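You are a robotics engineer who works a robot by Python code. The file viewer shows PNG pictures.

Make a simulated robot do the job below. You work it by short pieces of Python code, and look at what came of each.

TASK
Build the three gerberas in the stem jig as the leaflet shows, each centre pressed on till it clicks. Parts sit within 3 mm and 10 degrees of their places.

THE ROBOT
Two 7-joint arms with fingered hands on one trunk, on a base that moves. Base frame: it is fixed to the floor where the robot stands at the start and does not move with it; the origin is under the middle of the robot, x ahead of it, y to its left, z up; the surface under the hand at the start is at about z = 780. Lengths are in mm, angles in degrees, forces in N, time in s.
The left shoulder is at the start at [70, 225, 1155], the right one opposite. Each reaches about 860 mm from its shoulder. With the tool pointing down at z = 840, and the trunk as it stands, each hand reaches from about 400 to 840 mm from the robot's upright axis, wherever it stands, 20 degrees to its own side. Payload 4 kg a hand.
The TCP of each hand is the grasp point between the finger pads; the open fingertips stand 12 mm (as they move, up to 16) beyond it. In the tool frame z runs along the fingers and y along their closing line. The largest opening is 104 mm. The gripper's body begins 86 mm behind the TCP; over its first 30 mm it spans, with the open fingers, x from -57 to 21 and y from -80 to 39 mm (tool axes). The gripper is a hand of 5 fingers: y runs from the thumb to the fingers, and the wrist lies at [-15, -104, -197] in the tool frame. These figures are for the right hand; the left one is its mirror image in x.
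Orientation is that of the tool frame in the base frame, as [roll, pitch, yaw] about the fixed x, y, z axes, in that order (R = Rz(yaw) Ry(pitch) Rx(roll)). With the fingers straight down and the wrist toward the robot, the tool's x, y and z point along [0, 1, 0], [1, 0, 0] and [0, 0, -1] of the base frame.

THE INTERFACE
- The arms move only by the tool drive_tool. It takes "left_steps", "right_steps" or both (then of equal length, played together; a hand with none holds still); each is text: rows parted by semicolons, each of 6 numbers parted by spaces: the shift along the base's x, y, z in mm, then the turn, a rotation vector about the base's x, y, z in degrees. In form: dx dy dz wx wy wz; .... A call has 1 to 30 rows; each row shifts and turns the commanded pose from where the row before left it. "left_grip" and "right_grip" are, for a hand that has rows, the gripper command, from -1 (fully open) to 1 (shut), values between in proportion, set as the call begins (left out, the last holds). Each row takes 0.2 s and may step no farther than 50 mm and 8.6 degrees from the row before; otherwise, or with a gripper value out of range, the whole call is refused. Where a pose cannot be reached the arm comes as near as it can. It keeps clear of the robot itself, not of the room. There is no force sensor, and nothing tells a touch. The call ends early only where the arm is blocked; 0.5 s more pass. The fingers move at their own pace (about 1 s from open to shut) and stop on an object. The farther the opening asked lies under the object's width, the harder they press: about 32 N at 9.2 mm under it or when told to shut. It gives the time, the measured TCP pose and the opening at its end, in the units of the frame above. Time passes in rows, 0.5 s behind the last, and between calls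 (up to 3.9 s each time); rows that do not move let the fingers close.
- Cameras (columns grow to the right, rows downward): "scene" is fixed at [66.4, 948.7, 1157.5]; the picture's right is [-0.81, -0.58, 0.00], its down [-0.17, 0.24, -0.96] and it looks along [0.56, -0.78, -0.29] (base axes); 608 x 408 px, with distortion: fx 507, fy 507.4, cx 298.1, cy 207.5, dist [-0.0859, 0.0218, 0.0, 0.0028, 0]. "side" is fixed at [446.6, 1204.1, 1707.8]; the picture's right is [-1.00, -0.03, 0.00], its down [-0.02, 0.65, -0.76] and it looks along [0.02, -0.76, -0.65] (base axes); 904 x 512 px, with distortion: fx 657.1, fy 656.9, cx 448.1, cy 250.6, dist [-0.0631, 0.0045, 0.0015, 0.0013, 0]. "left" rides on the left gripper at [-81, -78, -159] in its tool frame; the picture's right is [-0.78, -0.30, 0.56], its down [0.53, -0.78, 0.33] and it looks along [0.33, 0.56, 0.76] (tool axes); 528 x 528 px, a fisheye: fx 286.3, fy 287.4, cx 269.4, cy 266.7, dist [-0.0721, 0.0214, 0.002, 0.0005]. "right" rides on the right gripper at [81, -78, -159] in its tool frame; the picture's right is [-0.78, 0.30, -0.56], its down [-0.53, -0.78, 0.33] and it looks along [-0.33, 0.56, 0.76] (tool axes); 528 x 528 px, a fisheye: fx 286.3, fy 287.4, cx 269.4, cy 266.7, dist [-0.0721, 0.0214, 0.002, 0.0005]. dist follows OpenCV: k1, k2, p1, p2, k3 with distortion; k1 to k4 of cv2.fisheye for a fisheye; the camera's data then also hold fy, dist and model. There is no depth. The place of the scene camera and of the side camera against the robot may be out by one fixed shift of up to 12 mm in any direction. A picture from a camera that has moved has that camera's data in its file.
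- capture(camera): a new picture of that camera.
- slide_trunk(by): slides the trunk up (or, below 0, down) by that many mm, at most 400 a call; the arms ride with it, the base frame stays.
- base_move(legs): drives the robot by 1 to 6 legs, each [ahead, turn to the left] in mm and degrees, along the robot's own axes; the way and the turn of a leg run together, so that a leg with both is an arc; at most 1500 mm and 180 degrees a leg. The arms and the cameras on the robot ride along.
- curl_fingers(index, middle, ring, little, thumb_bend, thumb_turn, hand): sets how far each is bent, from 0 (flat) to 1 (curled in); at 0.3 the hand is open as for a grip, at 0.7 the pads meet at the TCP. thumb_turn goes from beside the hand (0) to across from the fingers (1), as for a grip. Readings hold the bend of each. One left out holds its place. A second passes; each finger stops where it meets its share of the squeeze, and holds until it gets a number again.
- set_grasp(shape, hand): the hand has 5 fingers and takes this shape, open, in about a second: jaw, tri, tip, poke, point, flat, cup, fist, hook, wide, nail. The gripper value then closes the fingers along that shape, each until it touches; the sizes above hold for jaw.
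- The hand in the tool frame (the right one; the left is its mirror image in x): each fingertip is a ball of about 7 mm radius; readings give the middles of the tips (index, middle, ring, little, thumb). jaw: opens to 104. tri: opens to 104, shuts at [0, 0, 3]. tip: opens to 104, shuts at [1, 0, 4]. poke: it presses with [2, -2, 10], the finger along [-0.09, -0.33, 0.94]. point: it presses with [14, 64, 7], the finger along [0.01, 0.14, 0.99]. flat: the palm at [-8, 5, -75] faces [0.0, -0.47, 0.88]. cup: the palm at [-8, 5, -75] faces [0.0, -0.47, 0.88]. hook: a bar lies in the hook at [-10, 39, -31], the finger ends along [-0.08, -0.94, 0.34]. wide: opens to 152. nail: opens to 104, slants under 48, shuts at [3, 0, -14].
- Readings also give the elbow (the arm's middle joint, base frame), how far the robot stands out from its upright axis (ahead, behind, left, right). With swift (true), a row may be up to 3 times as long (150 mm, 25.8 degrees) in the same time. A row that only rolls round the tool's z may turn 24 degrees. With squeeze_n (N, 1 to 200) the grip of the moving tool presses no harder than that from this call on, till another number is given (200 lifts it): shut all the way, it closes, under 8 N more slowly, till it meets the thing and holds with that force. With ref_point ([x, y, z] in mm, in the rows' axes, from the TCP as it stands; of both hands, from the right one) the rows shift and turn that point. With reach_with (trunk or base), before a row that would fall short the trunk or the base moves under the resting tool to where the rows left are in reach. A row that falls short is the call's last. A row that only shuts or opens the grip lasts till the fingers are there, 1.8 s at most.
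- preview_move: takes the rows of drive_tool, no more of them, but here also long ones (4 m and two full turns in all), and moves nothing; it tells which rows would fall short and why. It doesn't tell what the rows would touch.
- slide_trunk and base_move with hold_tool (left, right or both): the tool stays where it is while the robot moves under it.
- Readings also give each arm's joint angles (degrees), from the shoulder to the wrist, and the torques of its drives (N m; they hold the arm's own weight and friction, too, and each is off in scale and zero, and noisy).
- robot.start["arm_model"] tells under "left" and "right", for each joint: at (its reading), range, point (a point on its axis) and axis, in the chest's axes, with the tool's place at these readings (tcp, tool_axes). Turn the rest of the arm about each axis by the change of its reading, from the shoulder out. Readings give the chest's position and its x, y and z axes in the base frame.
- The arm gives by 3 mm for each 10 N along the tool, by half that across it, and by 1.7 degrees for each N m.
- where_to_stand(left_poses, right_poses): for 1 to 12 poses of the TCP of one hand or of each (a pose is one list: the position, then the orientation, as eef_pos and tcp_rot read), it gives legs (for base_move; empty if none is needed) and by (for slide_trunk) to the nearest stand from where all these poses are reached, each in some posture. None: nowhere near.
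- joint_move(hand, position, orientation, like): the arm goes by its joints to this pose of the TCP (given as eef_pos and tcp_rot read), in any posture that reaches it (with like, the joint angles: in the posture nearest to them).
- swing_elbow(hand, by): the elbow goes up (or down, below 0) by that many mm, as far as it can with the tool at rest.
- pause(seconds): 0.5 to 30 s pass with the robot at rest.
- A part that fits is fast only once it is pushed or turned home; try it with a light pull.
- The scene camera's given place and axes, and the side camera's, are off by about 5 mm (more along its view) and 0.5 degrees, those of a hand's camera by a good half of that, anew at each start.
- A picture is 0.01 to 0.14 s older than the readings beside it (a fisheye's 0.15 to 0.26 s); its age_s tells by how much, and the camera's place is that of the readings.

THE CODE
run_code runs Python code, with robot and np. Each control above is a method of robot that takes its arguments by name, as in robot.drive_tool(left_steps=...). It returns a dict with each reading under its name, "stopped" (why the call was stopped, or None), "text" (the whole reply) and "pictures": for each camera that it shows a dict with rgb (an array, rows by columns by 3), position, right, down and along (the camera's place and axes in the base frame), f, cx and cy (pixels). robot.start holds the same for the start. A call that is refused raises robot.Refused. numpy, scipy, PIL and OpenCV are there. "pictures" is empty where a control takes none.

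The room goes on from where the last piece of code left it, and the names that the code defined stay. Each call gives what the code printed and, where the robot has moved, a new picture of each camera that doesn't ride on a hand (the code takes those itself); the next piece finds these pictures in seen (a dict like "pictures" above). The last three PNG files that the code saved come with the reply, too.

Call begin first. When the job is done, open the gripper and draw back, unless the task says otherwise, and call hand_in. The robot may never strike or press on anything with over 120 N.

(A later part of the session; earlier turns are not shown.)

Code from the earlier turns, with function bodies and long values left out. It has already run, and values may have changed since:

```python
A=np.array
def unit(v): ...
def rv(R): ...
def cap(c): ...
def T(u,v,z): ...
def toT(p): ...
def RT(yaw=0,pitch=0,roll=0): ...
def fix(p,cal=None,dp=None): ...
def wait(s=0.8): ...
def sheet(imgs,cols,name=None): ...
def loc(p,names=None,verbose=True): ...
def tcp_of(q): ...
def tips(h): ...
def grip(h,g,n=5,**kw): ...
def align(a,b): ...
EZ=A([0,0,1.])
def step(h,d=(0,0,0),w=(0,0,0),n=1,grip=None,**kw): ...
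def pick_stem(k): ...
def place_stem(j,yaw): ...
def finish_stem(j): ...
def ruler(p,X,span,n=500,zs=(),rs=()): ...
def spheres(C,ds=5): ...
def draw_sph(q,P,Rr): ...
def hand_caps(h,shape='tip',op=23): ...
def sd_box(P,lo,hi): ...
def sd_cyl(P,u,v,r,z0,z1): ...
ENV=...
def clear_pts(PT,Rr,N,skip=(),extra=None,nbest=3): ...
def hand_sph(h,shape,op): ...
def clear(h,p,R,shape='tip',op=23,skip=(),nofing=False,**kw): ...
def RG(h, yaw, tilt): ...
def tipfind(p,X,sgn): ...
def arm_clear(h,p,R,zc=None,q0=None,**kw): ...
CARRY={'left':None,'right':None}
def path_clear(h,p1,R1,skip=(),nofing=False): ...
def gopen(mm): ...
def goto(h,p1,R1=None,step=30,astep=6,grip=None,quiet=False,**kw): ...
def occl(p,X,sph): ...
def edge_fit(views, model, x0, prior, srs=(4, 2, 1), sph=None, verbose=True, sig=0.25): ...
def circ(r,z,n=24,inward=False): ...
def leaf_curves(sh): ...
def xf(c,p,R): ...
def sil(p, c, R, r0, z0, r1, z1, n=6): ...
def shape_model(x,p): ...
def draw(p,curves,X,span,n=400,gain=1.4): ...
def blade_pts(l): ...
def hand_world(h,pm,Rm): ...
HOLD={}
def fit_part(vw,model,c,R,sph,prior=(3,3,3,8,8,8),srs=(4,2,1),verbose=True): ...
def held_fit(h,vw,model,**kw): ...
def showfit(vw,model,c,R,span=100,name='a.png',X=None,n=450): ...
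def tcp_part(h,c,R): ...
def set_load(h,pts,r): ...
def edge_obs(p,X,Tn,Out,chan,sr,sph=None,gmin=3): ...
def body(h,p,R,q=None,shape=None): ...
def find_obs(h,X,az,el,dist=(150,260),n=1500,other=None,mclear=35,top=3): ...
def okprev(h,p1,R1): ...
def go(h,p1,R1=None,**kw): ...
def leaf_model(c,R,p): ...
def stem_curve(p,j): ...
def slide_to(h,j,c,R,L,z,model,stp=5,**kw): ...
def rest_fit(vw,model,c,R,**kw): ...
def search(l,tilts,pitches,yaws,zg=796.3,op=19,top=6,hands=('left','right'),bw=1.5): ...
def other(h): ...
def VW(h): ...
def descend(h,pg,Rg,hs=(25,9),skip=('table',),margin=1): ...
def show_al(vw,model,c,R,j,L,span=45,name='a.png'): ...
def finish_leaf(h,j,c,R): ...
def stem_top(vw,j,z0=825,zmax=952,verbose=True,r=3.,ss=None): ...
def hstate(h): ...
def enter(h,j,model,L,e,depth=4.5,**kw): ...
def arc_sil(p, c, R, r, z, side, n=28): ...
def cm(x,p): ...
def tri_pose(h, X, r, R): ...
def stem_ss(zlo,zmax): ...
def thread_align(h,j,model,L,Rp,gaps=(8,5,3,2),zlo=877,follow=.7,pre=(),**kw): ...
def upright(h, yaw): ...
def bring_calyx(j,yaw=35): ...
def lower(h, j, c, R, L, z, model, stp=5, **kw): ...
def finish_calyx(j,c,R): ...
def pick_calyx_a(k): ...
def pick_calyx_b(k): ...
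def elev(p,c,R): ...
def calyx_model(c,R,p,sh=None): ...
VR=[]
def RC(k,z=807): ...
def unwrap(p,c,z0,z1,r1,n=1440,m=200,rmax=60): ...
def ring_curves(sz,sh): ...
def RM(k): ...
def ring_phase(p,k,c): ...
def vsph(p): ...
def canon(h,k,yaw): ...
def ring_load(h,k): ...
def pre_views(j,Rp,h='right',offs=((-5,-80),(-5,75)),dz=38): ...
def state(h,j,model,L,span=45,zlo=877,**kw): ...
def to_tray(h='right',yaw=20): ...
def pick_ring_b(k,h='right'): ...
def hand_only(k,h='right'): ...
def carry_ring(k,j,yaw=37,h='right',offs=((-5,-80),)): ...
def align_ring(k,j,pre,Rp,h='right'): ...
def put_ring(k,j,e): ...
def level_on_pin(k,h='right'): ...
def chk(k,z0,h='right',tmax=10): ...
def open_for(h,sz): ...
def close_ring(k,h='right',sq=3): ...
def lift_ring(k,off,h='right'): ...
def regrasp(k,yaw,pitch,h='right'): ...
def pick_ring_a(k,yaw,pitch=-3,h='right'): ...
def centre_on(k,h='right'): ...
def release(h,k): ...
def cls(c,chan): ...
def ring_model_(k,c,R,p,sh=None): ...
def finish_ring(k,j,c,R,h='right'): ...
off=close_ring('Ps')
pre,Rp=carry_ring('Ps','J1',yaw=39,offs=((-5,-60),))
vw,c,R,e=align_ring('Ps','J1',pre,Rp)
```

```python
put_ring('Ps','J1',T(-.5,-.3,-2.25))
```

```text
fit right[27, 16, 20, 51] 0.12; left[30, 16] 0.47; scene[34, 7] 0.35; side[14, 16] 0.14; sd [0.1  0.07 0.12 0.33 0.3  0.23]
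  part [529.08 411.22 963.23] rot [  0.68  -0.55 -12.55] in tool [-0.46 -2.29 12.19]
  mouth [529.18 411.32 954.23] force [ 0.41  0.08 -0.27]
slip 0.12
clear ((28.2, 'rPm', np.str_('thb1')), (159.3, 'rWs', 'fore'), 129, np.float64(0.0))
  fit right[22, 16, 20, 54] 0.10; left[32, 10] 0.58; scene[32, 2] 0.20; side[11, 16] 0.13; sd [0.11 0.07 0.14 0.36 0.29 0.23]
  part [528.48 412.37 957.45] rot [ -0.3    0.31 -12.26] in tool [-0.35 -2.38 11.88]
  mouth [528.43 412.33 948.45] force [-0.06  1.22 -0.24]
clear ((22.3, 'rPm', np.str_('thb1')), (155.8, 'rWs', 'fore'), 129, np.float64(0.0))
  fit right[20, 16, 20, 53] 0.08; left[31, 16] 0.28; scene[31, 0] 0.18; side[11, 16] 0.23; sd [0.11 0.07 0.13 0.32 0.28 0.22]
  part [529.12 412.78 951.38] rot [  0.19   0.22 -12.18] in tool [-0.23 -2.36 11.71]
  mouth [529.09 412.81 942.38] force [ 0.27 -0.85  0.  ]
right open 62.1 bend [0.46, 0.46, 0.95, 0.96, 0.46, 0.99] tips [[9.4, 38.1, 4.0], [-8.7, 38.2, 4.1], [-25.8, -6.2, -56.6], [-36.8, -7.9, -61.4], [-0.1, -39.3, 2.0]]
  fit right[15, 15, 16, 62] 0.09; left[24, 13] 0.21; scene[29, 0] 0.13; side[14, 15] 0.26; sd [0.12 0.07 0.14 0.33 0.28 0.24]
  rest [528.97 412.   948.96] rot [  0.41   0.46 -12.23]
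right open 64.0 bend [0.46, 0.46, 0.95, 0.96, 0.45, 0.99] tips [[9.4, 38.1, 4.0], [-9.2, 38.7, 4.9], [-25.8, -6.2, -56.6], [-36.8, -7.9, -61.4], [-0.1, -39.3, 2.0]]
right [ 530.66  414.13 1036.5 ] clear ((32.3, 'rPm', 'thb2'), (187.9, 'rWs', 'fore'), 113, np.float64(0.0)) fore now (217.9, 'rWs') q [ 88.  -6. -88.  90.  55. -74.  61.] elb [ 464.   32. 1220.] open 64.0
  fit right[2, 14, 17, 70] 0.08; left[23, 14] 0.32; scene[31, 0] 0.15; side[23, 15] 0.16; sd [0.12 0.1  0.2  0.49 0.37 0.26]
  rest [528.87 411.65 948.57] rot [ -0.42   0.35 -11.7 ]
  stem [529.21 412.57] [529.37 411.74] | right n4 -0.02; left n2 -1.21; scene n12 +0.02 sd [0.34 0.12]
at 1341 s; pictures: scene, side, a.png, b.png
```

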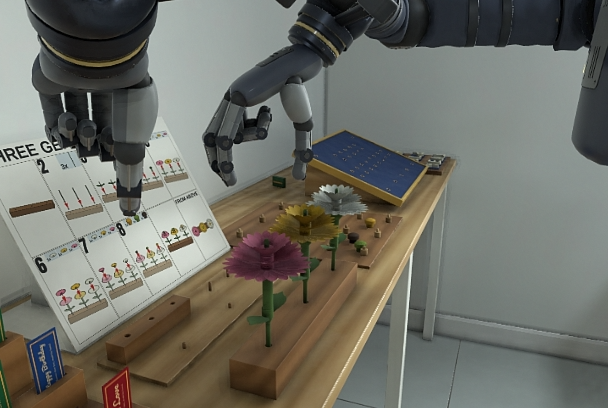

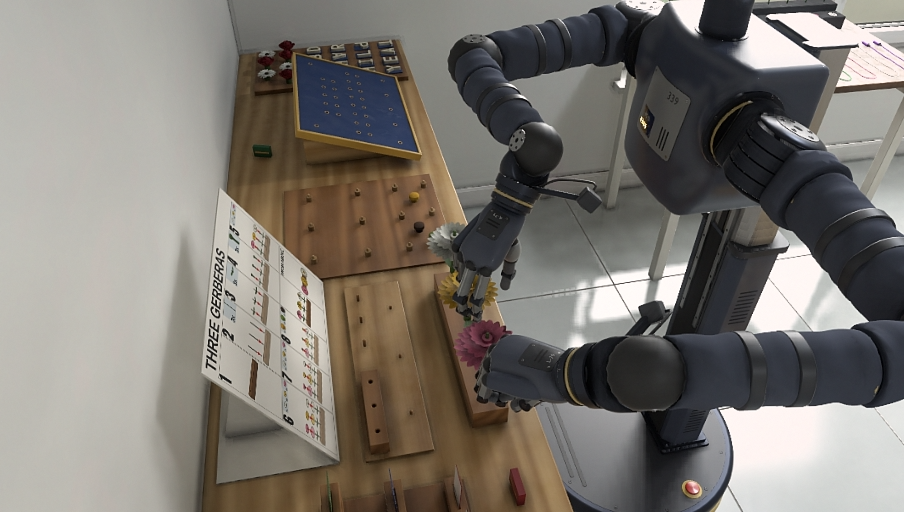

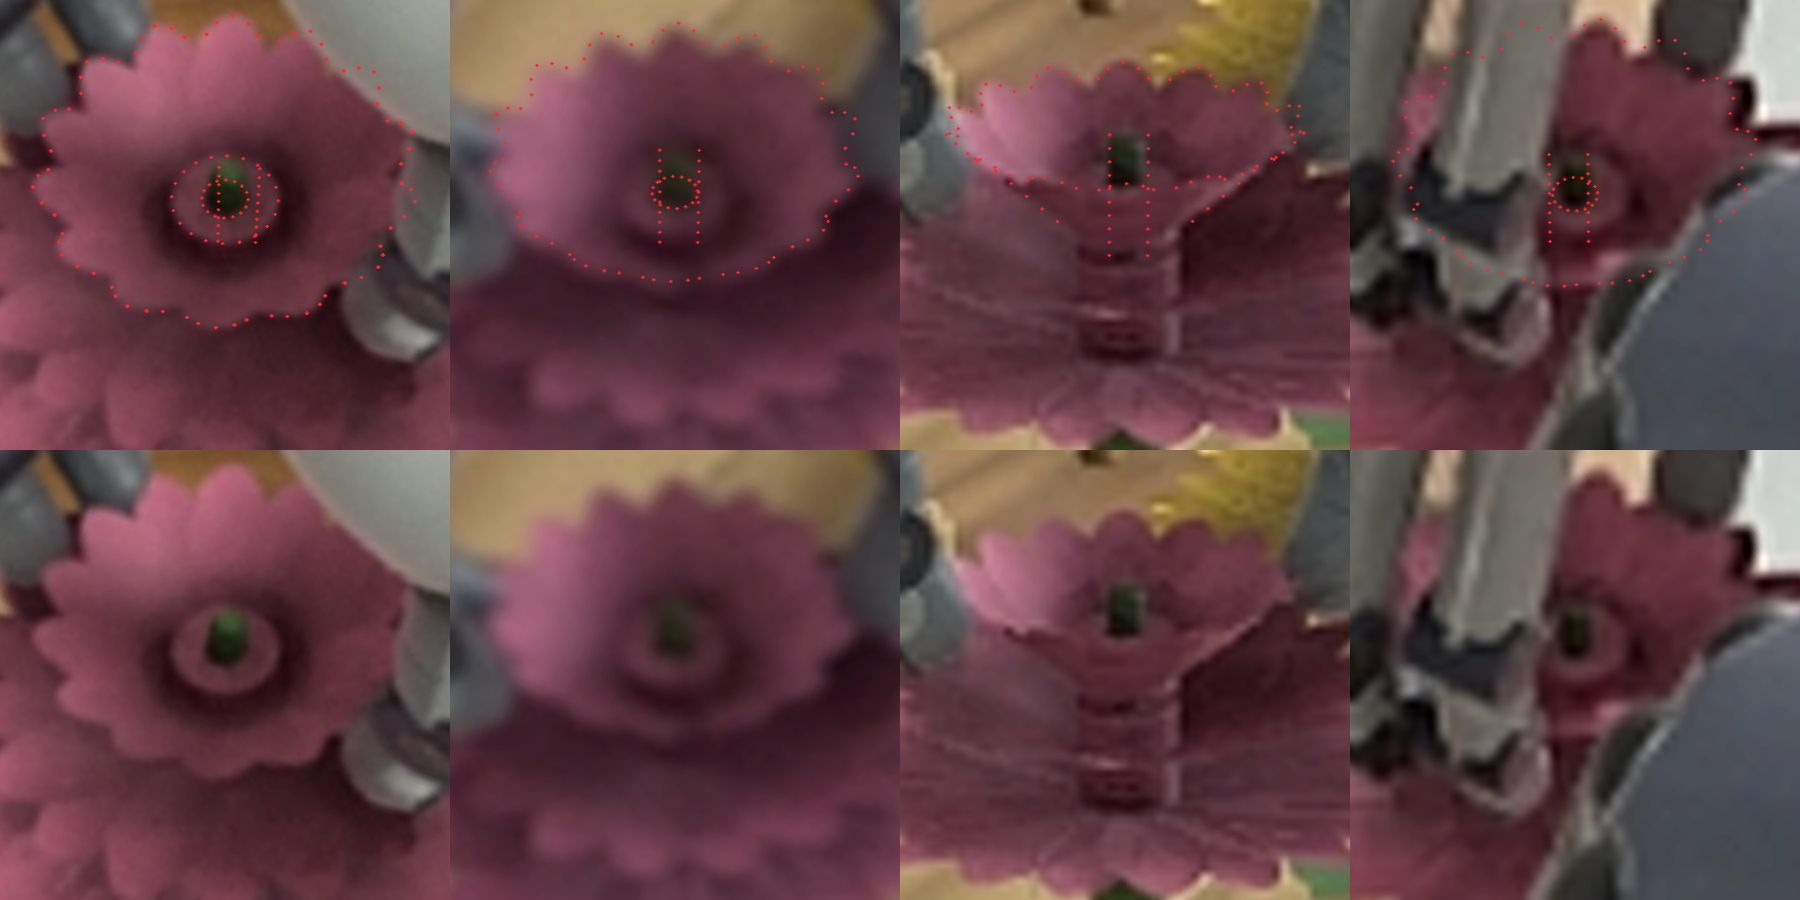

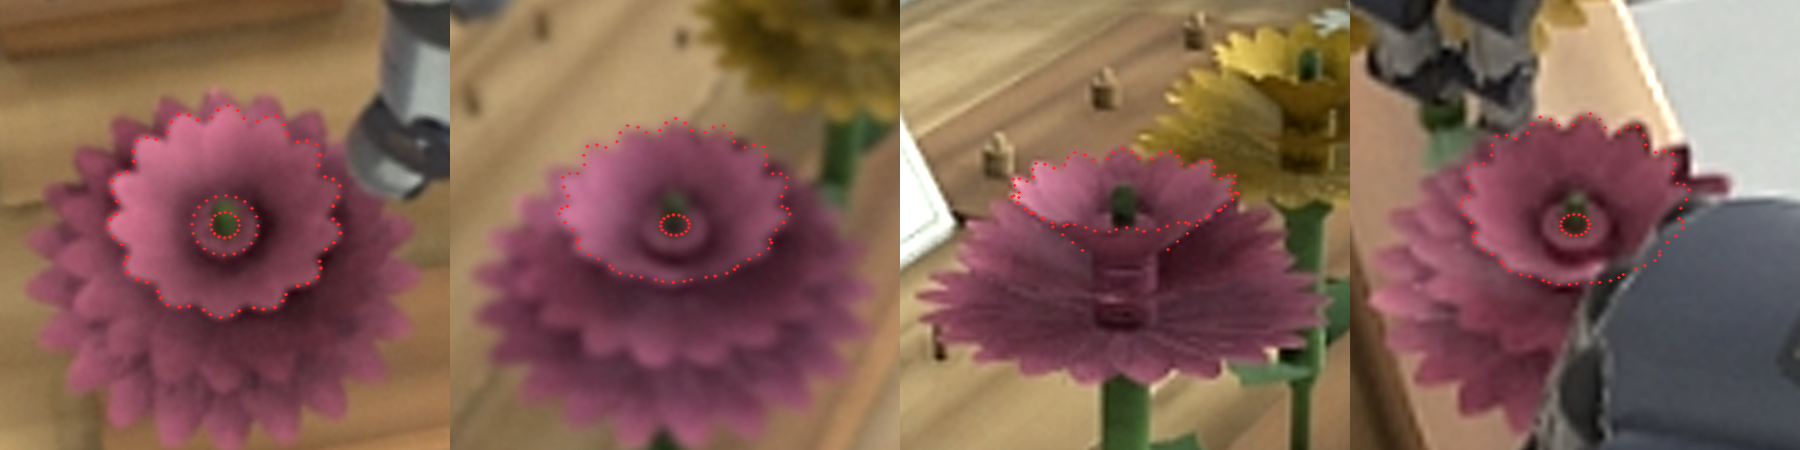

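```python
h='right'; go(h,T(640,250,1050),RT(30),step=25); wait(.6); pl=loc(cap('right'),verbose=False)
go(h,T(660,120,960),RT(10,-15),step=25); wait(.6); pl2=loc(cap('right'),verbose=False)
VC=[]
go(h,T(660,0,960),RT(30),step=25)
for p,R in [(T(600,-70,860),RT(35)),(T(620,-120,870),RT(30,-35)),(T(600,-200,870),RT(20,-10)),(T(640,-130,860),RT(20))]:
    go(h,p,R,step=20); wait(.6); VC.append(loc(cap('right')))
sc=fix(cap('scene')); sd=fix(cap('side'))
CC={'cG':T(531,-24,800),'cD':T(558,-65,800),'cY':T(551,-180,800)}
sheet([draw(p,[],CC[k],50,300) for k in CC for p in VC+[sc,sd]],6,'a.png')
sheet([draw(pl,[],T(825,165,865),240,900,gain=1.1),draw(pl2,[],T(825,165,865),240,900,gain=1.1)],2,'b.png')
```

```text
right [ 640.95  250.41 1050.3 ] clear ((68.8, 'rPs', 'idx2'), (220.1, 'rWs', 'fore'), 142, np.float64(0.0)) fore now (236.1, 'rWs') q [ 87.  18. -84.  93.  61. -70.  48.] elb [ 458. -108. 1218.] open 63.9
right [660.38 119.78 961.1 ] clear ((44.7, 'rWl', 'thb1'), (131.8, 'rWs', 'fore'), 307, np.float64(0.0)) fore now (131.5, 'rWs') q [ 72.  37. -88. 110.  24. -66.  76.] elb [ 402. -209. 1150.] open 63.9
right [659.47   0.75 957.9 ] clear ((52.3, 'rWl', 'thb1'), (160.4, 'rWs', 'fore'), 421, np.float64(0.0)) fore now (240.9, 'rWs') q [ 83.  52. -93.  99.  70. -48.  23.] elb [ 353. -274. 1202.] open 63.9
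right [600.12 -70.18 861.2 ] clear ((42.4, 'cD', 'thb2'), (180.4, 'blue', 'fore'), 544, np.float64(0.0)) fore now (180.2, 'blue') q [ 72.  64. -98. 101.  72. -31.   8.] elb [ 292. -313. 1177.] open 63.9
  loc right 31 rms 0.03 dp [-0.58  0.41 -0.19  0.    0.05 -0.03] sd [0.29 0.21 0.27]
right [ 620.22 -119.8   870.  ] clear ((33.9, 'pegYs', 'thb2'), (80.8, 'blue', 'fore'), 645, np.float64(0.0)) fore now (80.6, 'blue') q [ 38.  72. -74.  96.  57.  14.  11.] elb [ 218. -331. 1139.] open 63.9
  loc right 37 rms 0.05 dp [-0.79 -0.6  -0.63  0.02  0.    0.  ] sd [0.27 0.24 0.3 ]
right [ 600.26 -200.16  869.8 ] clear ((38.0, 'cY', 'thb2'), (91.6, 'blue', 'fore'), 716, np.float64(0.0)) fore now (109.9, 'blue') q [  86.   76. -119.   97.   77.  -10.    9.] elb [ 228. -342. 1219.] open 63.9
  loc right 19 rms 0.03 dp [ 0.27  0.56 -0.17 -0.01 -0.07 -0.  ] sd [0.35 0.33 0.37]
right [ 640.09 -129.54  858.9 ] clear ((43.3, 'pegWm', 'mid2'), (125.2, 'blue', 'fore'), 639, np.float64(0.0)) fore now (159.1, 'blue') q [  84.   62. -113.   93.   68.  -26.   25.] elb [ 308. -310. 1208.] open 63.9
  loc right 12 rms 0.03 dp [-0.34  0.02  1.27 -0.05 -0.03 -0.04] sd [0.34 0.31 0.38]
at 1357 s; pictures: scene, side, a.png, b.png
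```

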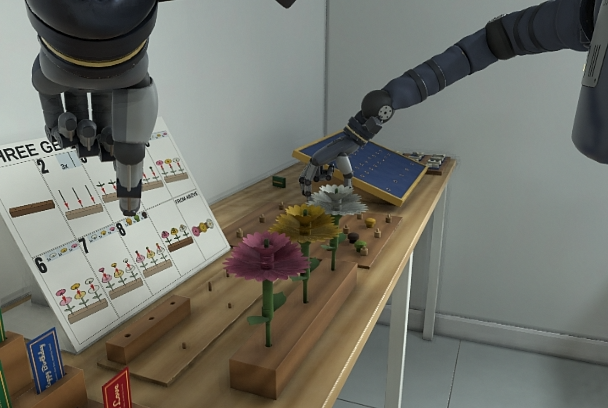

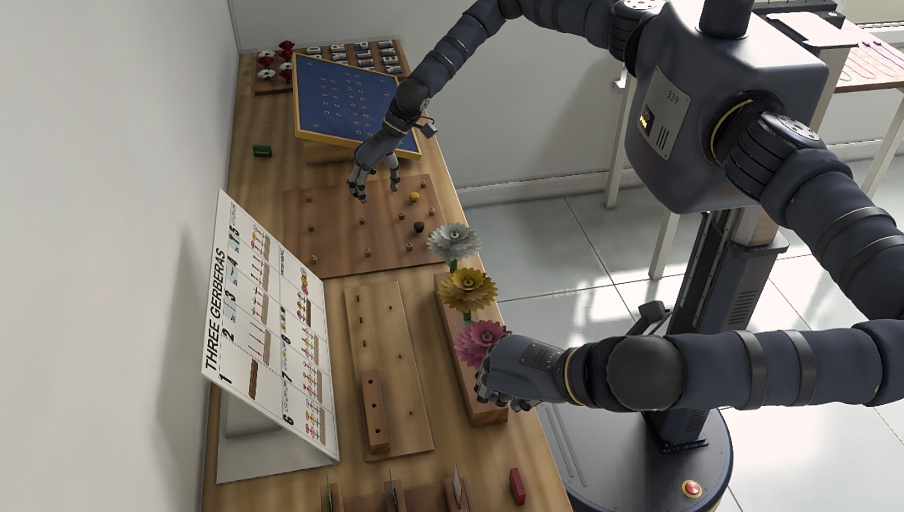

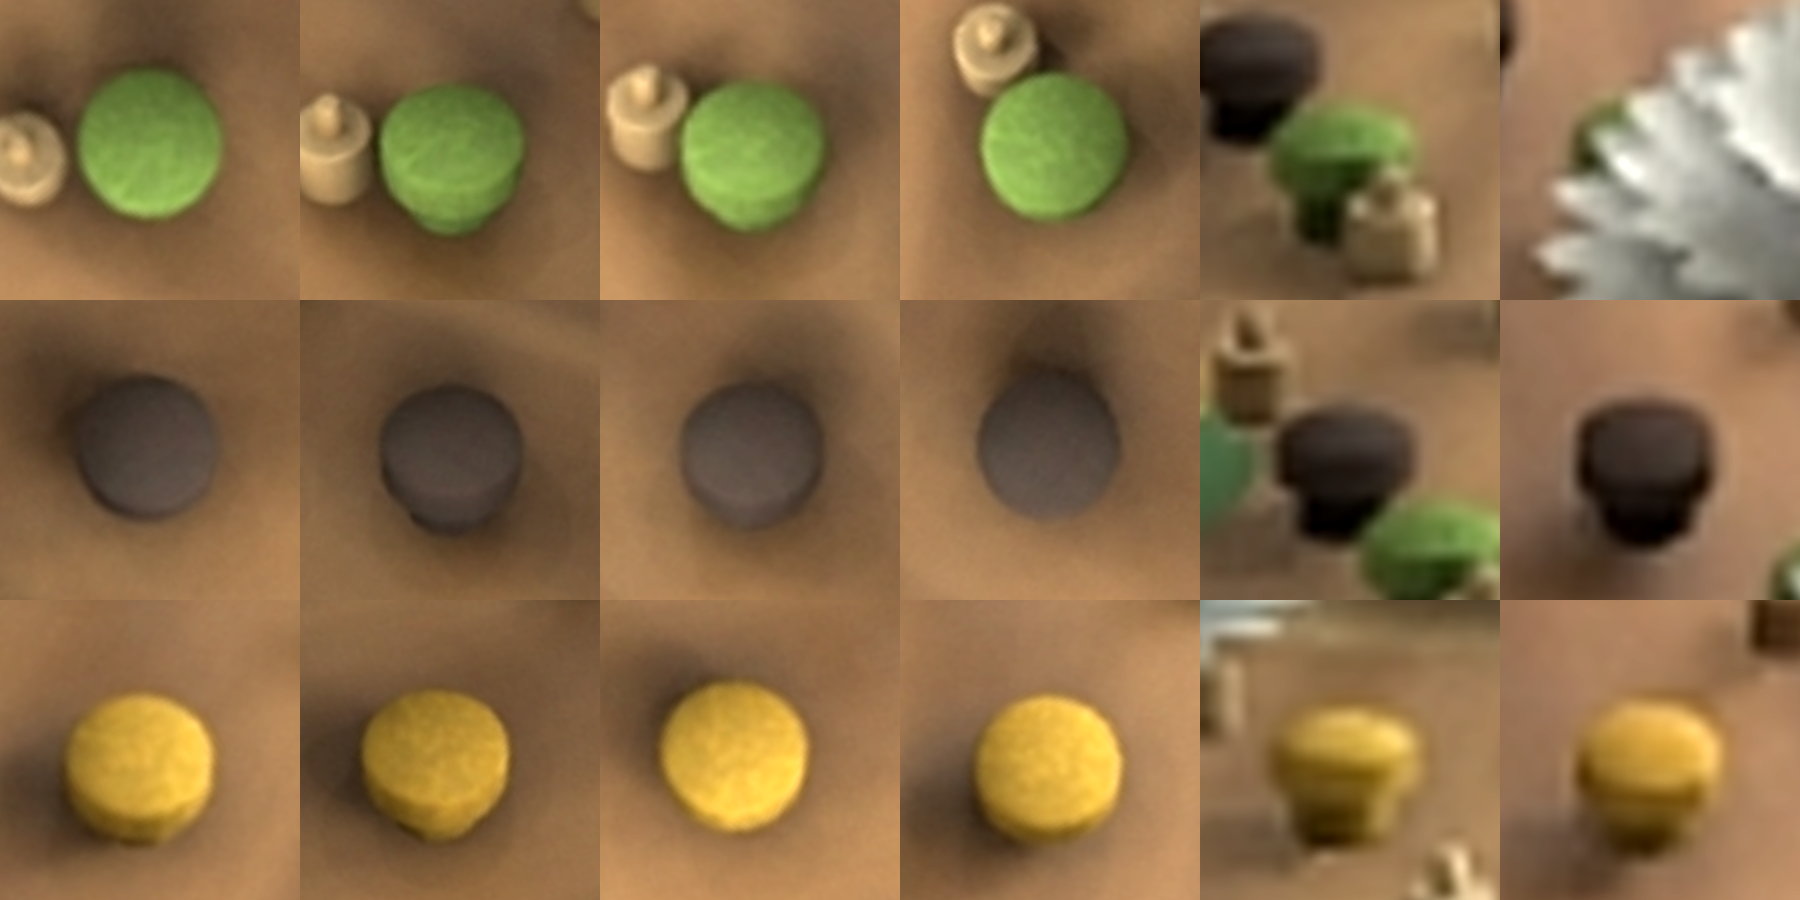

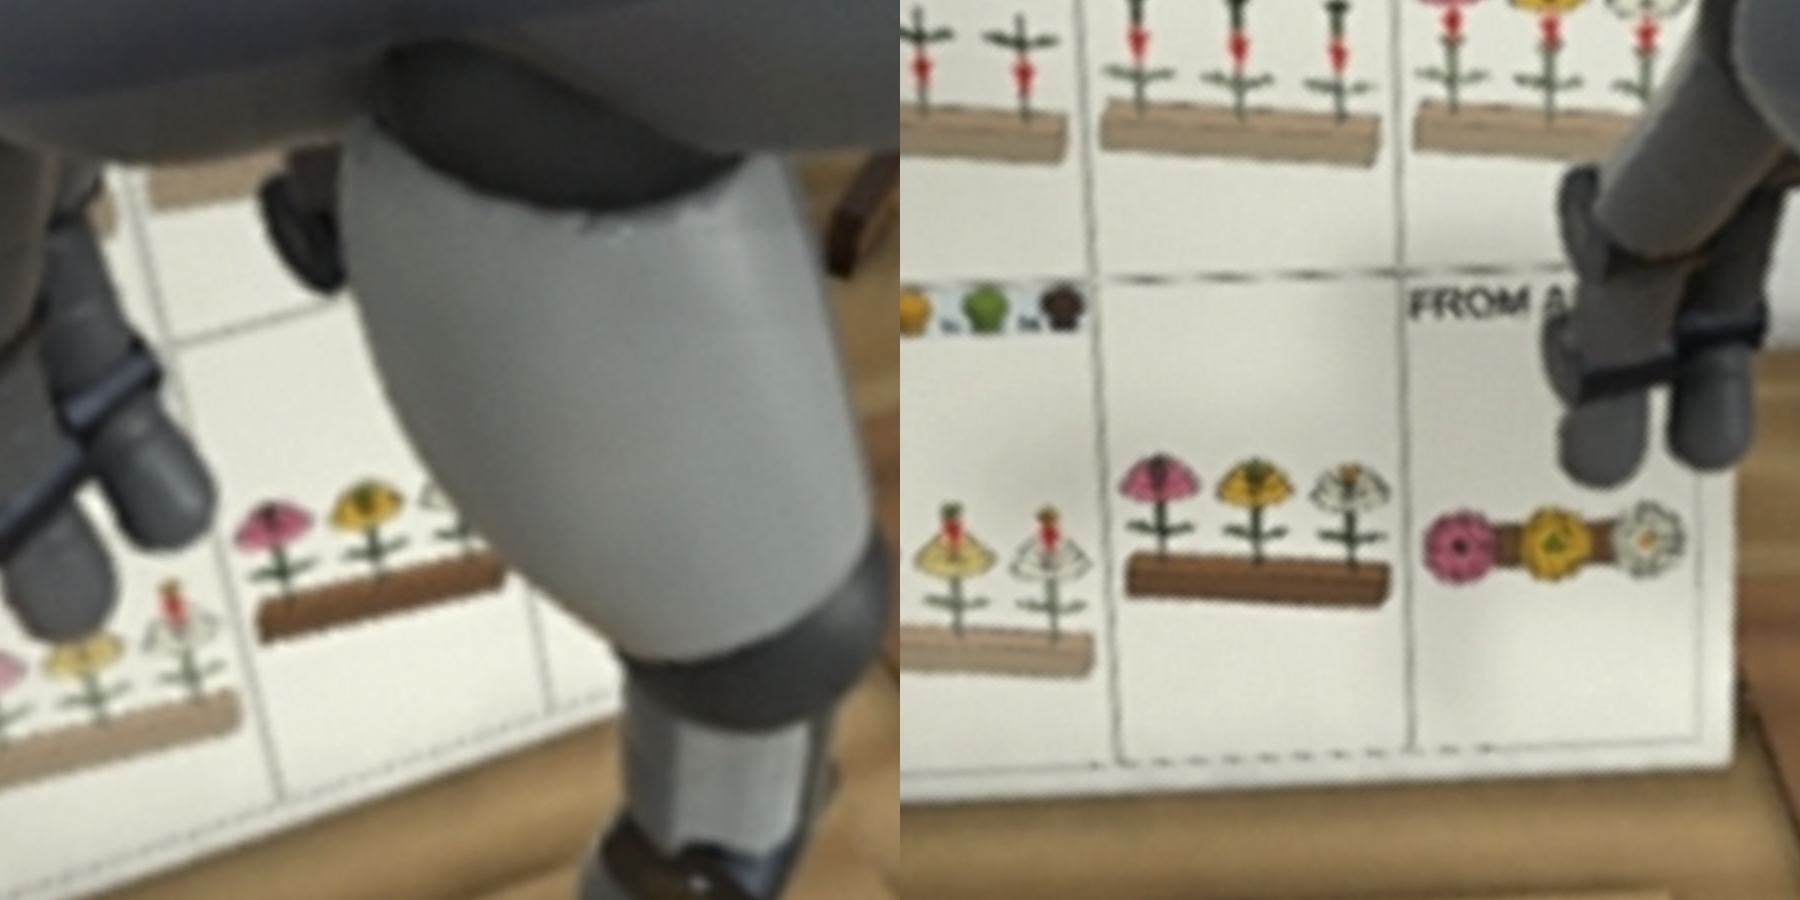

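```python
CS=A([8.,11.,9.5,12.,15.5,19.5])   # shank r, head low r, head low z, head r, head rim z, top z  (z from the bottom)
CCOL={'cG':'green','cY':'yellow','cD':'dark'}
def centre_model_(k,c,R,p,sh=None):
    # c = middle of the bottom face (the mouth)
    rs,r1,z1,r2,z2,z3=CS if sh is None else sh; el=elev(p,c,R)
    t=np.linspace(0,1,9); prof=np.r_[[(r1,z1)],np.c_[r2*np.sqrt(1-t**2*.9999)*(1-.0*t),z2+(z3-z2)*t]]
    a=R[:,2]; v=unit(c+a*13-p['position']); e1=unit(np.cross(a,v)); e2=np.cross(v,e1); e2=e2*np.sign(e2@a)
    ph=(np.arange(32)+.5)*2*np.pi/32; n=np.cos(ph)[:,None]*e1+np.sin(ph)[:,None]*e2; na=n@a; nr=n-na[:,None]*a; nl=np.linalg.norm(nr,axis=1)
    s=prof[None,:,0]*nl[:,None]+prof[None,:,1]*na[:,None]; w=np.exp((s-s.max(1,keepdims=True))/.03); w/=w.sum(1,keepdims=True)
    X=c+(w@prof[:,0])[:,None]*nr/nl[:,None]+(w@prof[:,1])[:,None]*a; Tn=np.cross(v,n)
    e0=np.arcsin(np.clip(el,-1,1)); vis=CS[2]*np.cos(e0)+CS[0]*abs(np.sin(e0))-CS[1]*np.sin(e0)   # how far the shank shows under the head
    hid=(np.sin(ph)<0)&(np.abs(np.cos(ph))<.78)&(vis>.5)
    col=CCOL[k]; o=[(X,Tn,n*(~hid)[:,None],col,1)]
    if vis>1.5:
        Xb,Tb,Ob=xf(circ(rs,0,24),c,R); vh=unit(v-a*(v@a)); m=(Ob@vh)*np.sign(el)<(-.45 if vis<5 else -.05); o+=[(Xb,Tb,Ob*m[:,None],col,.8)]
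    if vis>6: o+=[sil(p,c,R,rs,.8,rs,min(7,vis-3.5),4)+(col,.8)]
    return o
def CM(k): return lambda c,R,p: centre_model_(k,c,R,p)
CB={}
for k in CC:
    c=CC[k]*[1,1,0]+[0,0,786]; vs=VC+[sc,sd]+VR
    if k=='cY': c=c+T(-1,2,0)
    x,O=edge_fit(vs,lambda x,p:centre_model_(k,c+np.r_[x[:2],0],np.eye(3),p,CS+x[2:]),np.zeros(8),A([3,3,1,1,2,1,2,2.]),srs=(3,2,1,1),verbose=True)
    CB[k]=c+np.r_[x[:2],0]; print(k,toT(CB[k]),CS+x[2:]); CC[k+'x']=CS+x[2:] if False else None; CC.pop(k+'x') if False else None
    globals()['sh_'+k]=CS+x[2:]
    if k=='cY': break
```

```text
fit right[32] 0.26; right[22, 9] 0.15; right[22, 8] 0.31; right[30] 0.29; scene[19, 2, 3] 0.27; side[0, 0] 0.00; right[32] 0.10; right[32] 0.12; right[32] 0.14; right[22] 0.15; sd [0.03 0.04 0.1  0.11 0.68 0.03]
cG [531.7  -23.35 786.  ] [ 7.71 11.08  7.63 11.81 15.99 17.41]
Traceback (most recent call last):
  File "code148", line 20, in <module>
    for k in CC:
             ^^
RuntimeError: dictionary changed size during iteration
at 1357 s; pictures: none, as the robot has not moved
```

```python
CC={'cG':T(531.7,-23.4,800),'cD':T(558,-65,800),'cY':T(550,-178,800)}; SHS={}
for k in list(CC):
    c=CC[k]*[1,1,0]+[0,0,786]; vs=VC+[sc,sd]+VR
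    x,O=edge_fit(vs,lambda x,p:centre_model_(k,c+np.r_[x[:2],0],np.eye(3),p,CS+x[2:]),np.zeros(8),A([3,3,1,1,2,1,2,2.]),srs=(3,2,1,1),verbose=True)
    CB[k]=c+np.r_[x[:2],0]; SHS[k]=CS+x[2:]; print(k,toT(CB[k]),SHS[k])
sheet([draw(p,centre_model_(k,CB[k],np.eye(3),p,SHS[k]),CB[k]+[0,0,10],40,300) for k in CC for p in VC+[sc,sd]],6,'a.png')
```

```text
fit right[32] 0.25; right[22, 9] 0.15; right[22, 8] 0.30; right[30] 0.29; scene[19, 2, 3] 0.26; side[0, 0] 0.00; right[32] 0.10; right[32] 0.12; right[32] 0.14; right[22] 0.15; sd [0.03 0.04 0.1  0.11 0.68 0.03]
cG [531.7  -23.35 786.  ] [ 7.71 11.07  7.64 11.8  16.01 17.59]
  fit right[30] 0.22; right[22, 7] 0.12; right[21, 8] 0.18; right[27] 0.29; scene[22, 9, 6] 0.23; side[22, 12] 0.17; right[29] 0.15; right[28] 0.11; right[25] 0.15; right[23] 0.14; sd [0.04 0.04 0.13 0.04 0.3  0.05]
cD [558.7 -64.7 786. ] [ 8.39 12.22 10.05 12.07 15.1  19.81]
  fit right[22, 8] 0.22; right[22, 8] 0.28; right[31] 0.13; right[22] 0.35; scene[12, 11, 4] 0.18; side[15, 12] 0.23; right[21] 0.14; right[20, 9] 0.19; right[20, 8] 0.14; right[26] 0.06; sd [0.05 0.05 0.1  0.14 0.63 0.06]
cY [ 551.22 -177.28  786.  ] [ 7.94 11.47  8.08 11.97 14.68 20.89]
at 1357 s; pictures: a.png
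```

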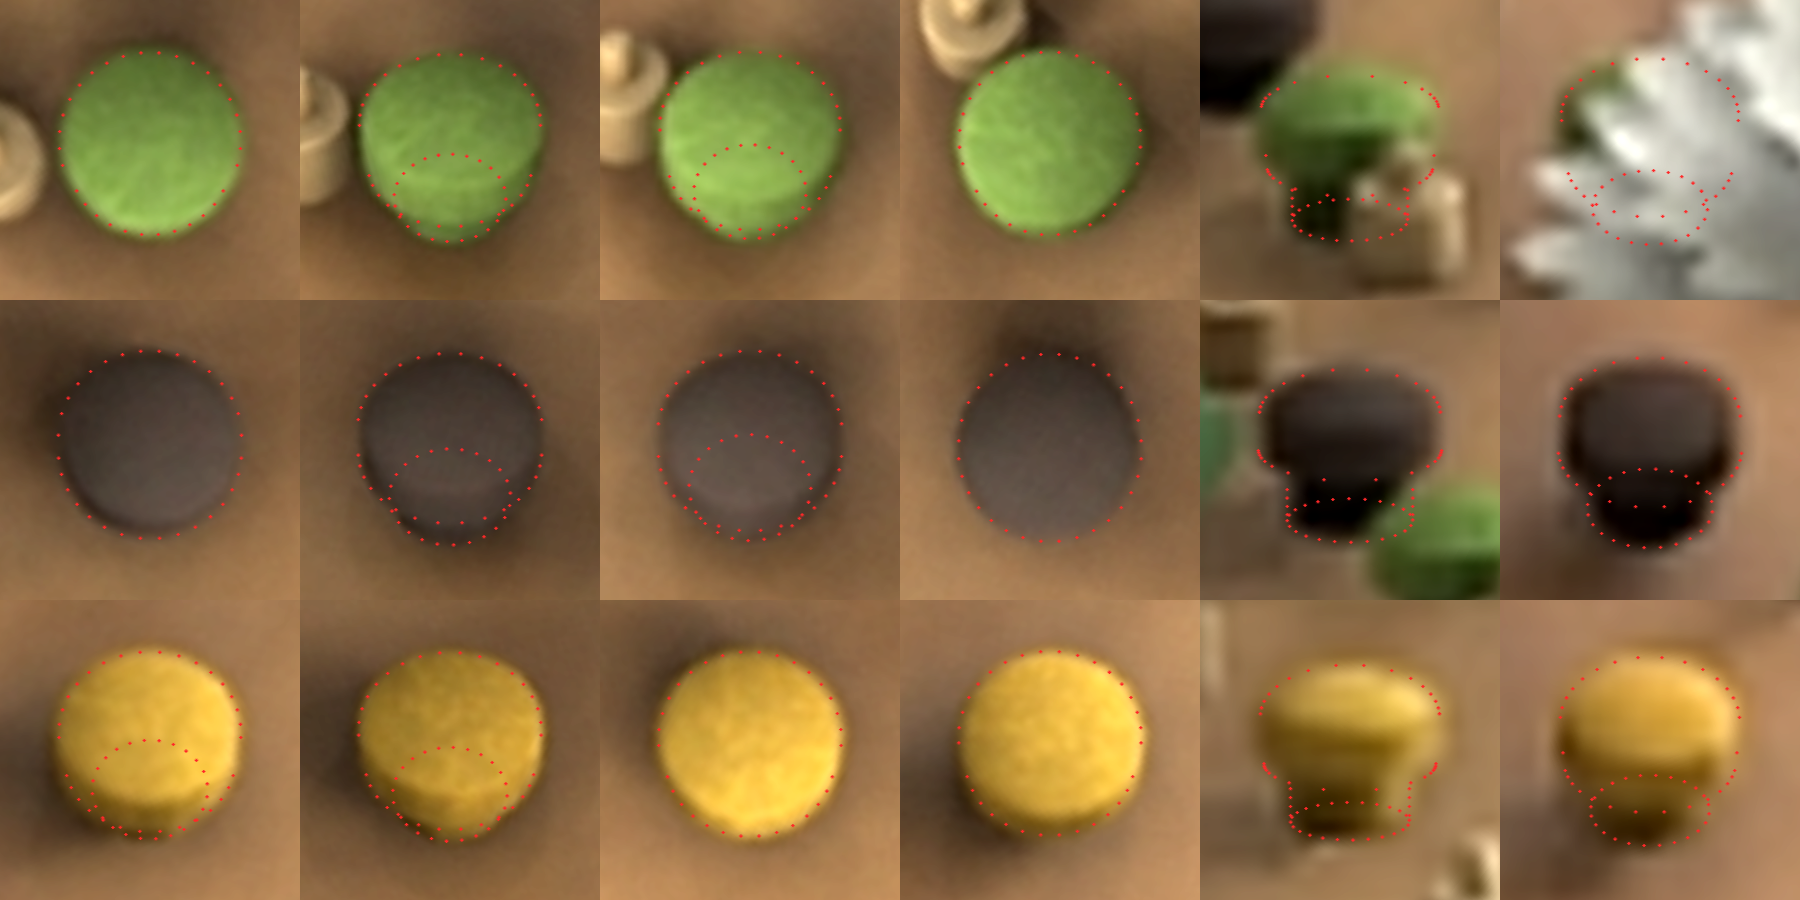

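```python
CS=A([8.,11.5,8.8,12.,15.3,20.])
for k in CB: u,v,_=toT(CB[k]); ENV[k]=('c',u,v,12.2,786,806)
for i,(u,v) in enumerate([(517.6,-6),(518,-118),(518.3,-229.5)]): ENV['pegc%d'%i]=('c',u,v,7.2,786,805)
KC=dict(srs=(2.5,1.2),prior=(2,2,2,3,3,.01))
def pick_centre_a(k,yaw=35,h='right'):
    CARRY[h]=None; Rg=RT(yaw); G=CB[k]+[0,0,12.8]; pg=tri_pose(h,G,12,Rg)+Rg@A([0,.5,0])
    go(h,pg+[0,0,100],Rg,step=20); grip(h,gopen(36),n=5,squeeze_n=8); go(h,pg+[0,0,50],Rg,margin=4)
    descend(h,pg,Rg,hs=(22,),skip=('table',k))
    for it in range(3):
        wait(.6); q=loc(cap(h),verbose=False); pm,Rm=tcp_of(q)
        c2,R2=fit_part([q],CM(k),CB[k],np.eye(3),hand_world(h,pm,Rm),prior=(1,1,.3,.01,.01,.01),srs=(2,1),verbose=False)
        e=pg+(c2-CB[k])*.7-pm; print('  centre err',toT(e),q['n']); HOLD[h]=(Rm.T@(c2-pm),Rm.T@R2)
        if np.abs(e).max()<.6 or it==2: break
        step(h,e*.8,n=2)
    vw=VW(h); pm,Rm,c,R=held_fit(h,vw,CM(k),srs=(1.5,1),prior=(1,1,.5,.3,.3,.01)); showfit(vw,CM(k),c,R,70,name='a.png',X=c+[0,0,12]); print(tips(h).tolist())
pick_centre_a('cY',30)
```

```text
right [ 550.83 -177.81  903.7 ] clear ((47.7, 'pegWm', 'mid2'), (156.4, 'blue', 'fore'), 659, np.float64(0.0)) fore now (168.2, 'blue') q [  89.   82. -113.  106.   89.  -30.   -9.] elb [ 201. -351. 1224.] open 63.9
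right open 37.0 bend [0.56, 0.56, 0.95, 0.96, 0.55, 1.0] tips [[7.3, 24.5, 3.9], [-9.1, 25.3, 3.9], [-24.3, -7.0, -54.6], [-36.8, -7.9, -61.4], [0.2, -26.2, 4.0]]
right [ 551.35 -178.24  851.7 ] clear ((38.3, 'cY', 'idx2'), (123.5, 'blue', 'fore'), 716, np.float64(0.0)) fore now (124.2, 'blue') q [  82.   77. -115.  102.   86.  -23.   -8.] elb [ 225. -342. 1214.] open 37.0
right [ 551.53 -177.47  823.5 ] clear ((30.5, 'pegc2', 'thb2'), (101.0, 'blue', 'fore'), 721, np.float64(0.0)) fore now (100.6, 'blue') q [  83.   75. -120.   99.   86.  -17.   -7.] elb [ 238. -338. 1209.] open 37.0
  servo [ 0.09 -0.2  -0.39] [ 0.05  0.11 -0.  ] 14
at grasp, off [ 0.14  0.03 -0.83] force [ 1.05  0.72 -1.03]
  centre err [ 0.33 -0.07  0.82] 12
  centre err [ 0.27 -0.17  0.17] 12
  fit right[20, 7] 0.17; left[0, 0, 0] 0.00; scene[15, 10, 7] 0.19; side[16, 8] 0.23; sd [0.17 0.09 0.21 0.29 0.3  0.01]
  part [ 551.78 -177.63  785.18] rot [ -0.01   0.03 -13.61] in tool [-0.83  0.97 17.27]
[[7.3, 24.5, 3.9], [-9.1, 25.3, 3.9], [-24.3, -7.0, -54.6], [-36.8, -7.9, -61.4], [0.2, -26.2, 4.0]]
at 1367 s; pictures: scene, side, a.png
```

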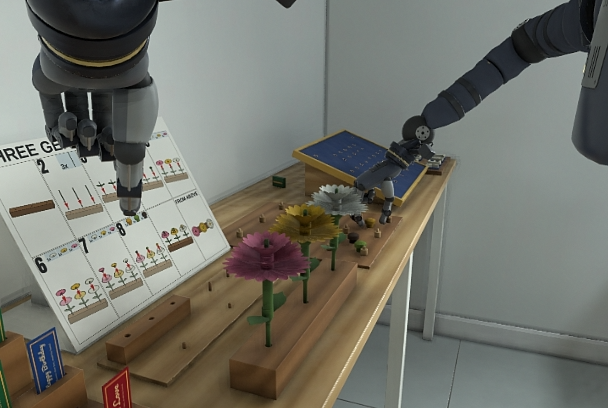

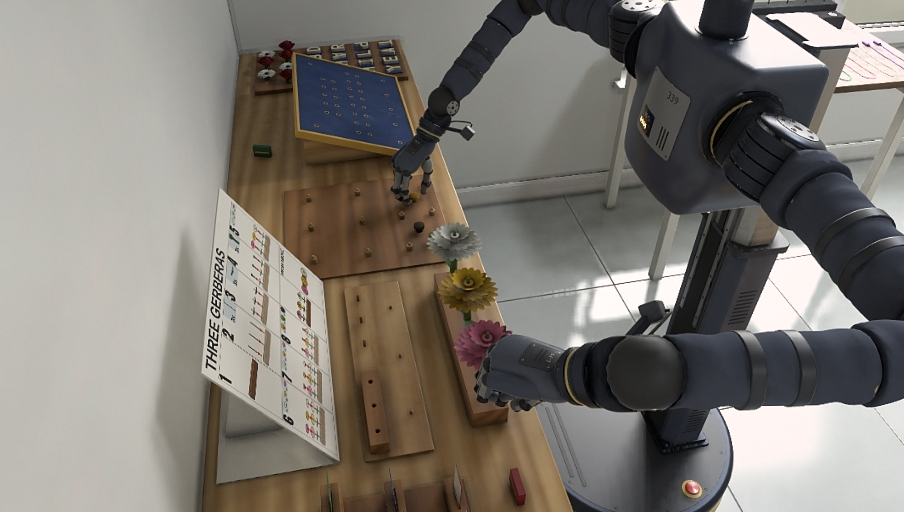

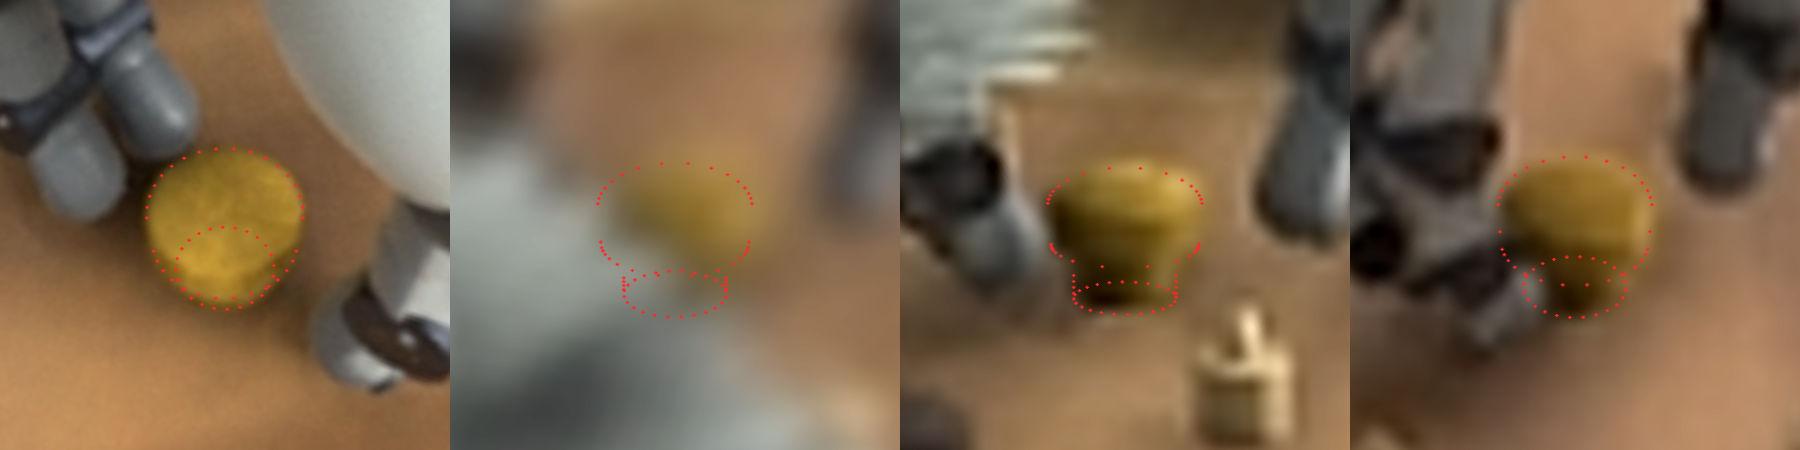

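```python
def pick_centre_b(k,h='right'):
    grip(h,1,n=10,squeeze_n=4); vw=VW(h); pm,Rm,c,R=held_fit(h,vw,CM(k),**KC); showfit(vw,CM(k),c,R,70,name='a.png',X=c+[0,0,12]); z0=HOLD[h][0][2]
    if np.linalg.norm(rv(align(R[:,2],EZ)))>7: raise RuntimeError('tilted')
    step(h,(0,0,6),n=4); vw=VW(h); pm,Rm,c,R=held_fit(h,vw,CM(k),**KC)
    if abs(HOLD[h][0][2]-z0)>2: raise RuntimeError('slip')
    step(h,(0,0,30),n=5); vw=VW(h); pm,Rm,c,R=held_fit(h,vw,CM(k),**KC); showfit(vw,CM(k),c,R,70,name='b.png',X=c+[0,0,12]); print(tips(h).tolist())
    del ENV[k]; set_load(h,[(0,0,7),(0,0,12)],[8,12])
pick_centre_b('cY')
```

```text
right open 15.6 bend [0.65, 0.65, 0.99, 1.0, 0.61, 1.0] tips [[8.9, 12.8, 3.6], [-8.1, 13.4, 5.5], [-24.7, -5.6, -61.3], [-36.2, -6.1, -67.4], [-0.3, -19.2, 2.6]]
  fit right[3, 6] 0.20; left[0, 0, 0] 0.00; scene[9, 3, 4] 0.12; side[11, 0] 0.18; sd [0.27 0.4  0.33 2.49 1.91 0.01]
  part [ 551.   -176.62  784.69] rot [  9.8    0.02 -13.57] in tool [ 0.39  0.74 17.94]
Traceback (most recent call last):
  File "code151", line 8, in <module>
    pick_centre_b('cY')
    ~~~~~~~~~~~~~^^^^^^
  File "code151", line 3, in pick_centre_b
    if np.linalg.norm(rv(align(R[:,2],EZ)))>7: raise RuntimeError('tilted')
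                                               ^^^^^^^^^^^^^^^^^^^^^^^^^^^^
RuntimeError: tilted
at 1370 s; pictures: scene, side, a.png
```

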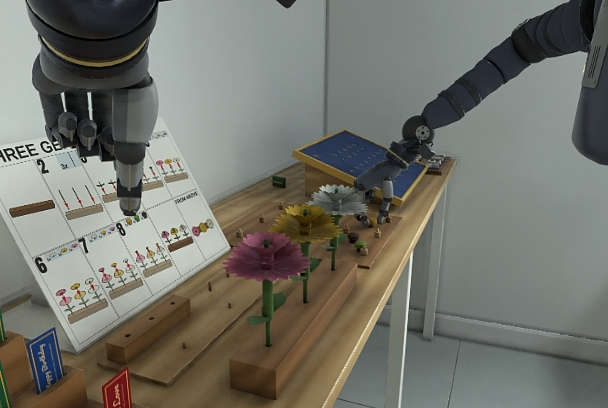

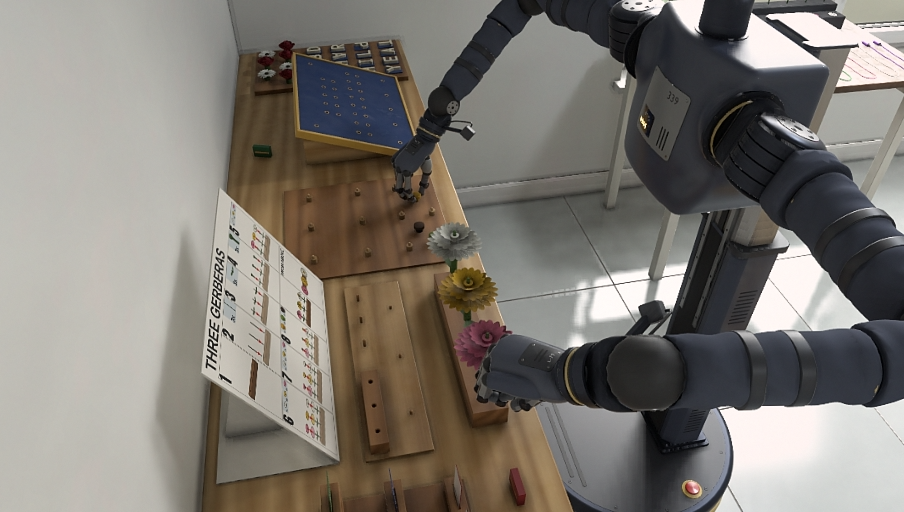

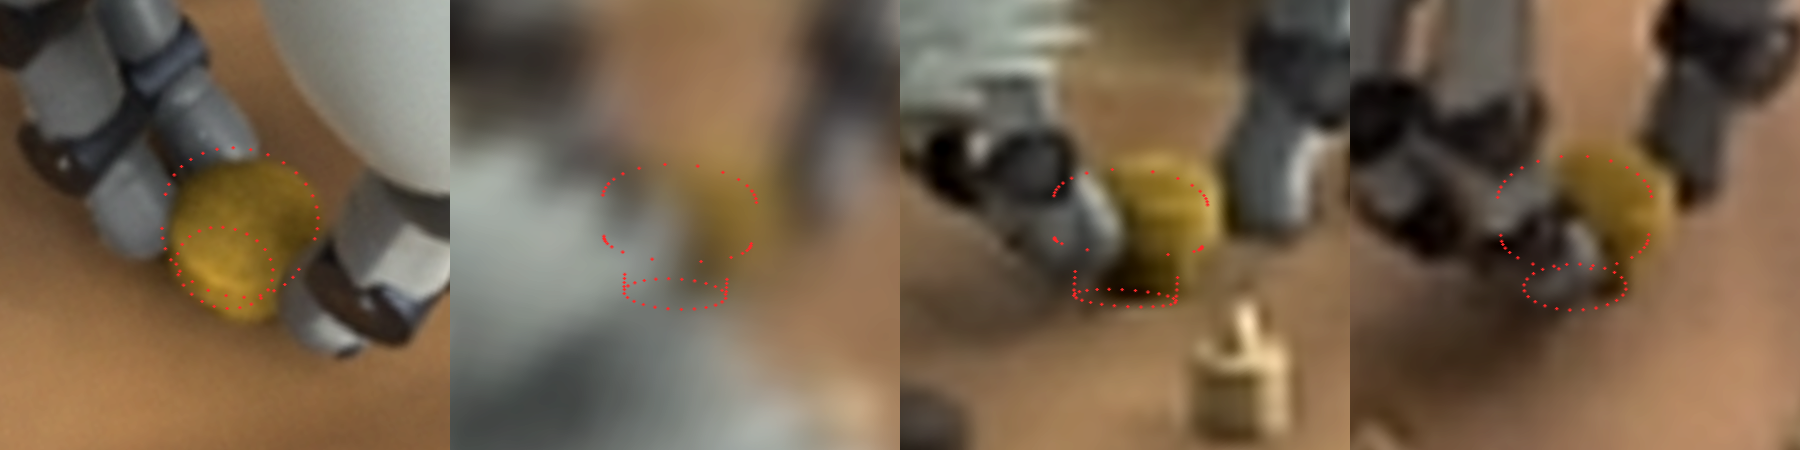

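```python
k='cY'; vw=VW(h); pm,Rm=tcp_of(vw[0]); t=tips(h)
def guess_hold(h,Rm):
    t=tips(h); HOLD[h]=(A([0,t[4][1]+17.7,16.6]),Rm.T)
guess_hold(h,Rm); pm,Rm,c,R=held_fit(h,vw,CM(k),srs=(2,1.2,1),prior=(2,2,1,3,3,.01)); showfit(vw,CM(k),c,R,70,name='a.png',X=c+[0,0,12]); print(t.tolist())
```

```text
fit right[8, 7] 0.15; left[0, 0, 0] 0.00; scene[11, 3, 5] 0.26; side[10, 0] 0.13; sd [0.36 0.4  0.26 2.26 2.19 0.01]
  part [ 547.45 -179.83  782.93] rot [ -0.06  18.73 -13.48] in tool [-0.63 -3.94 19.7 ]
[[8.9, 12.8, 3.6], [-8.1, 13.4, 5.5], [-24.7, -5.6, -61.3], [-36.2, -6.1, -67.4], [-0.3, -19.2, 2.6]]
at 1371 s; pictures: scene, side, a.png
```

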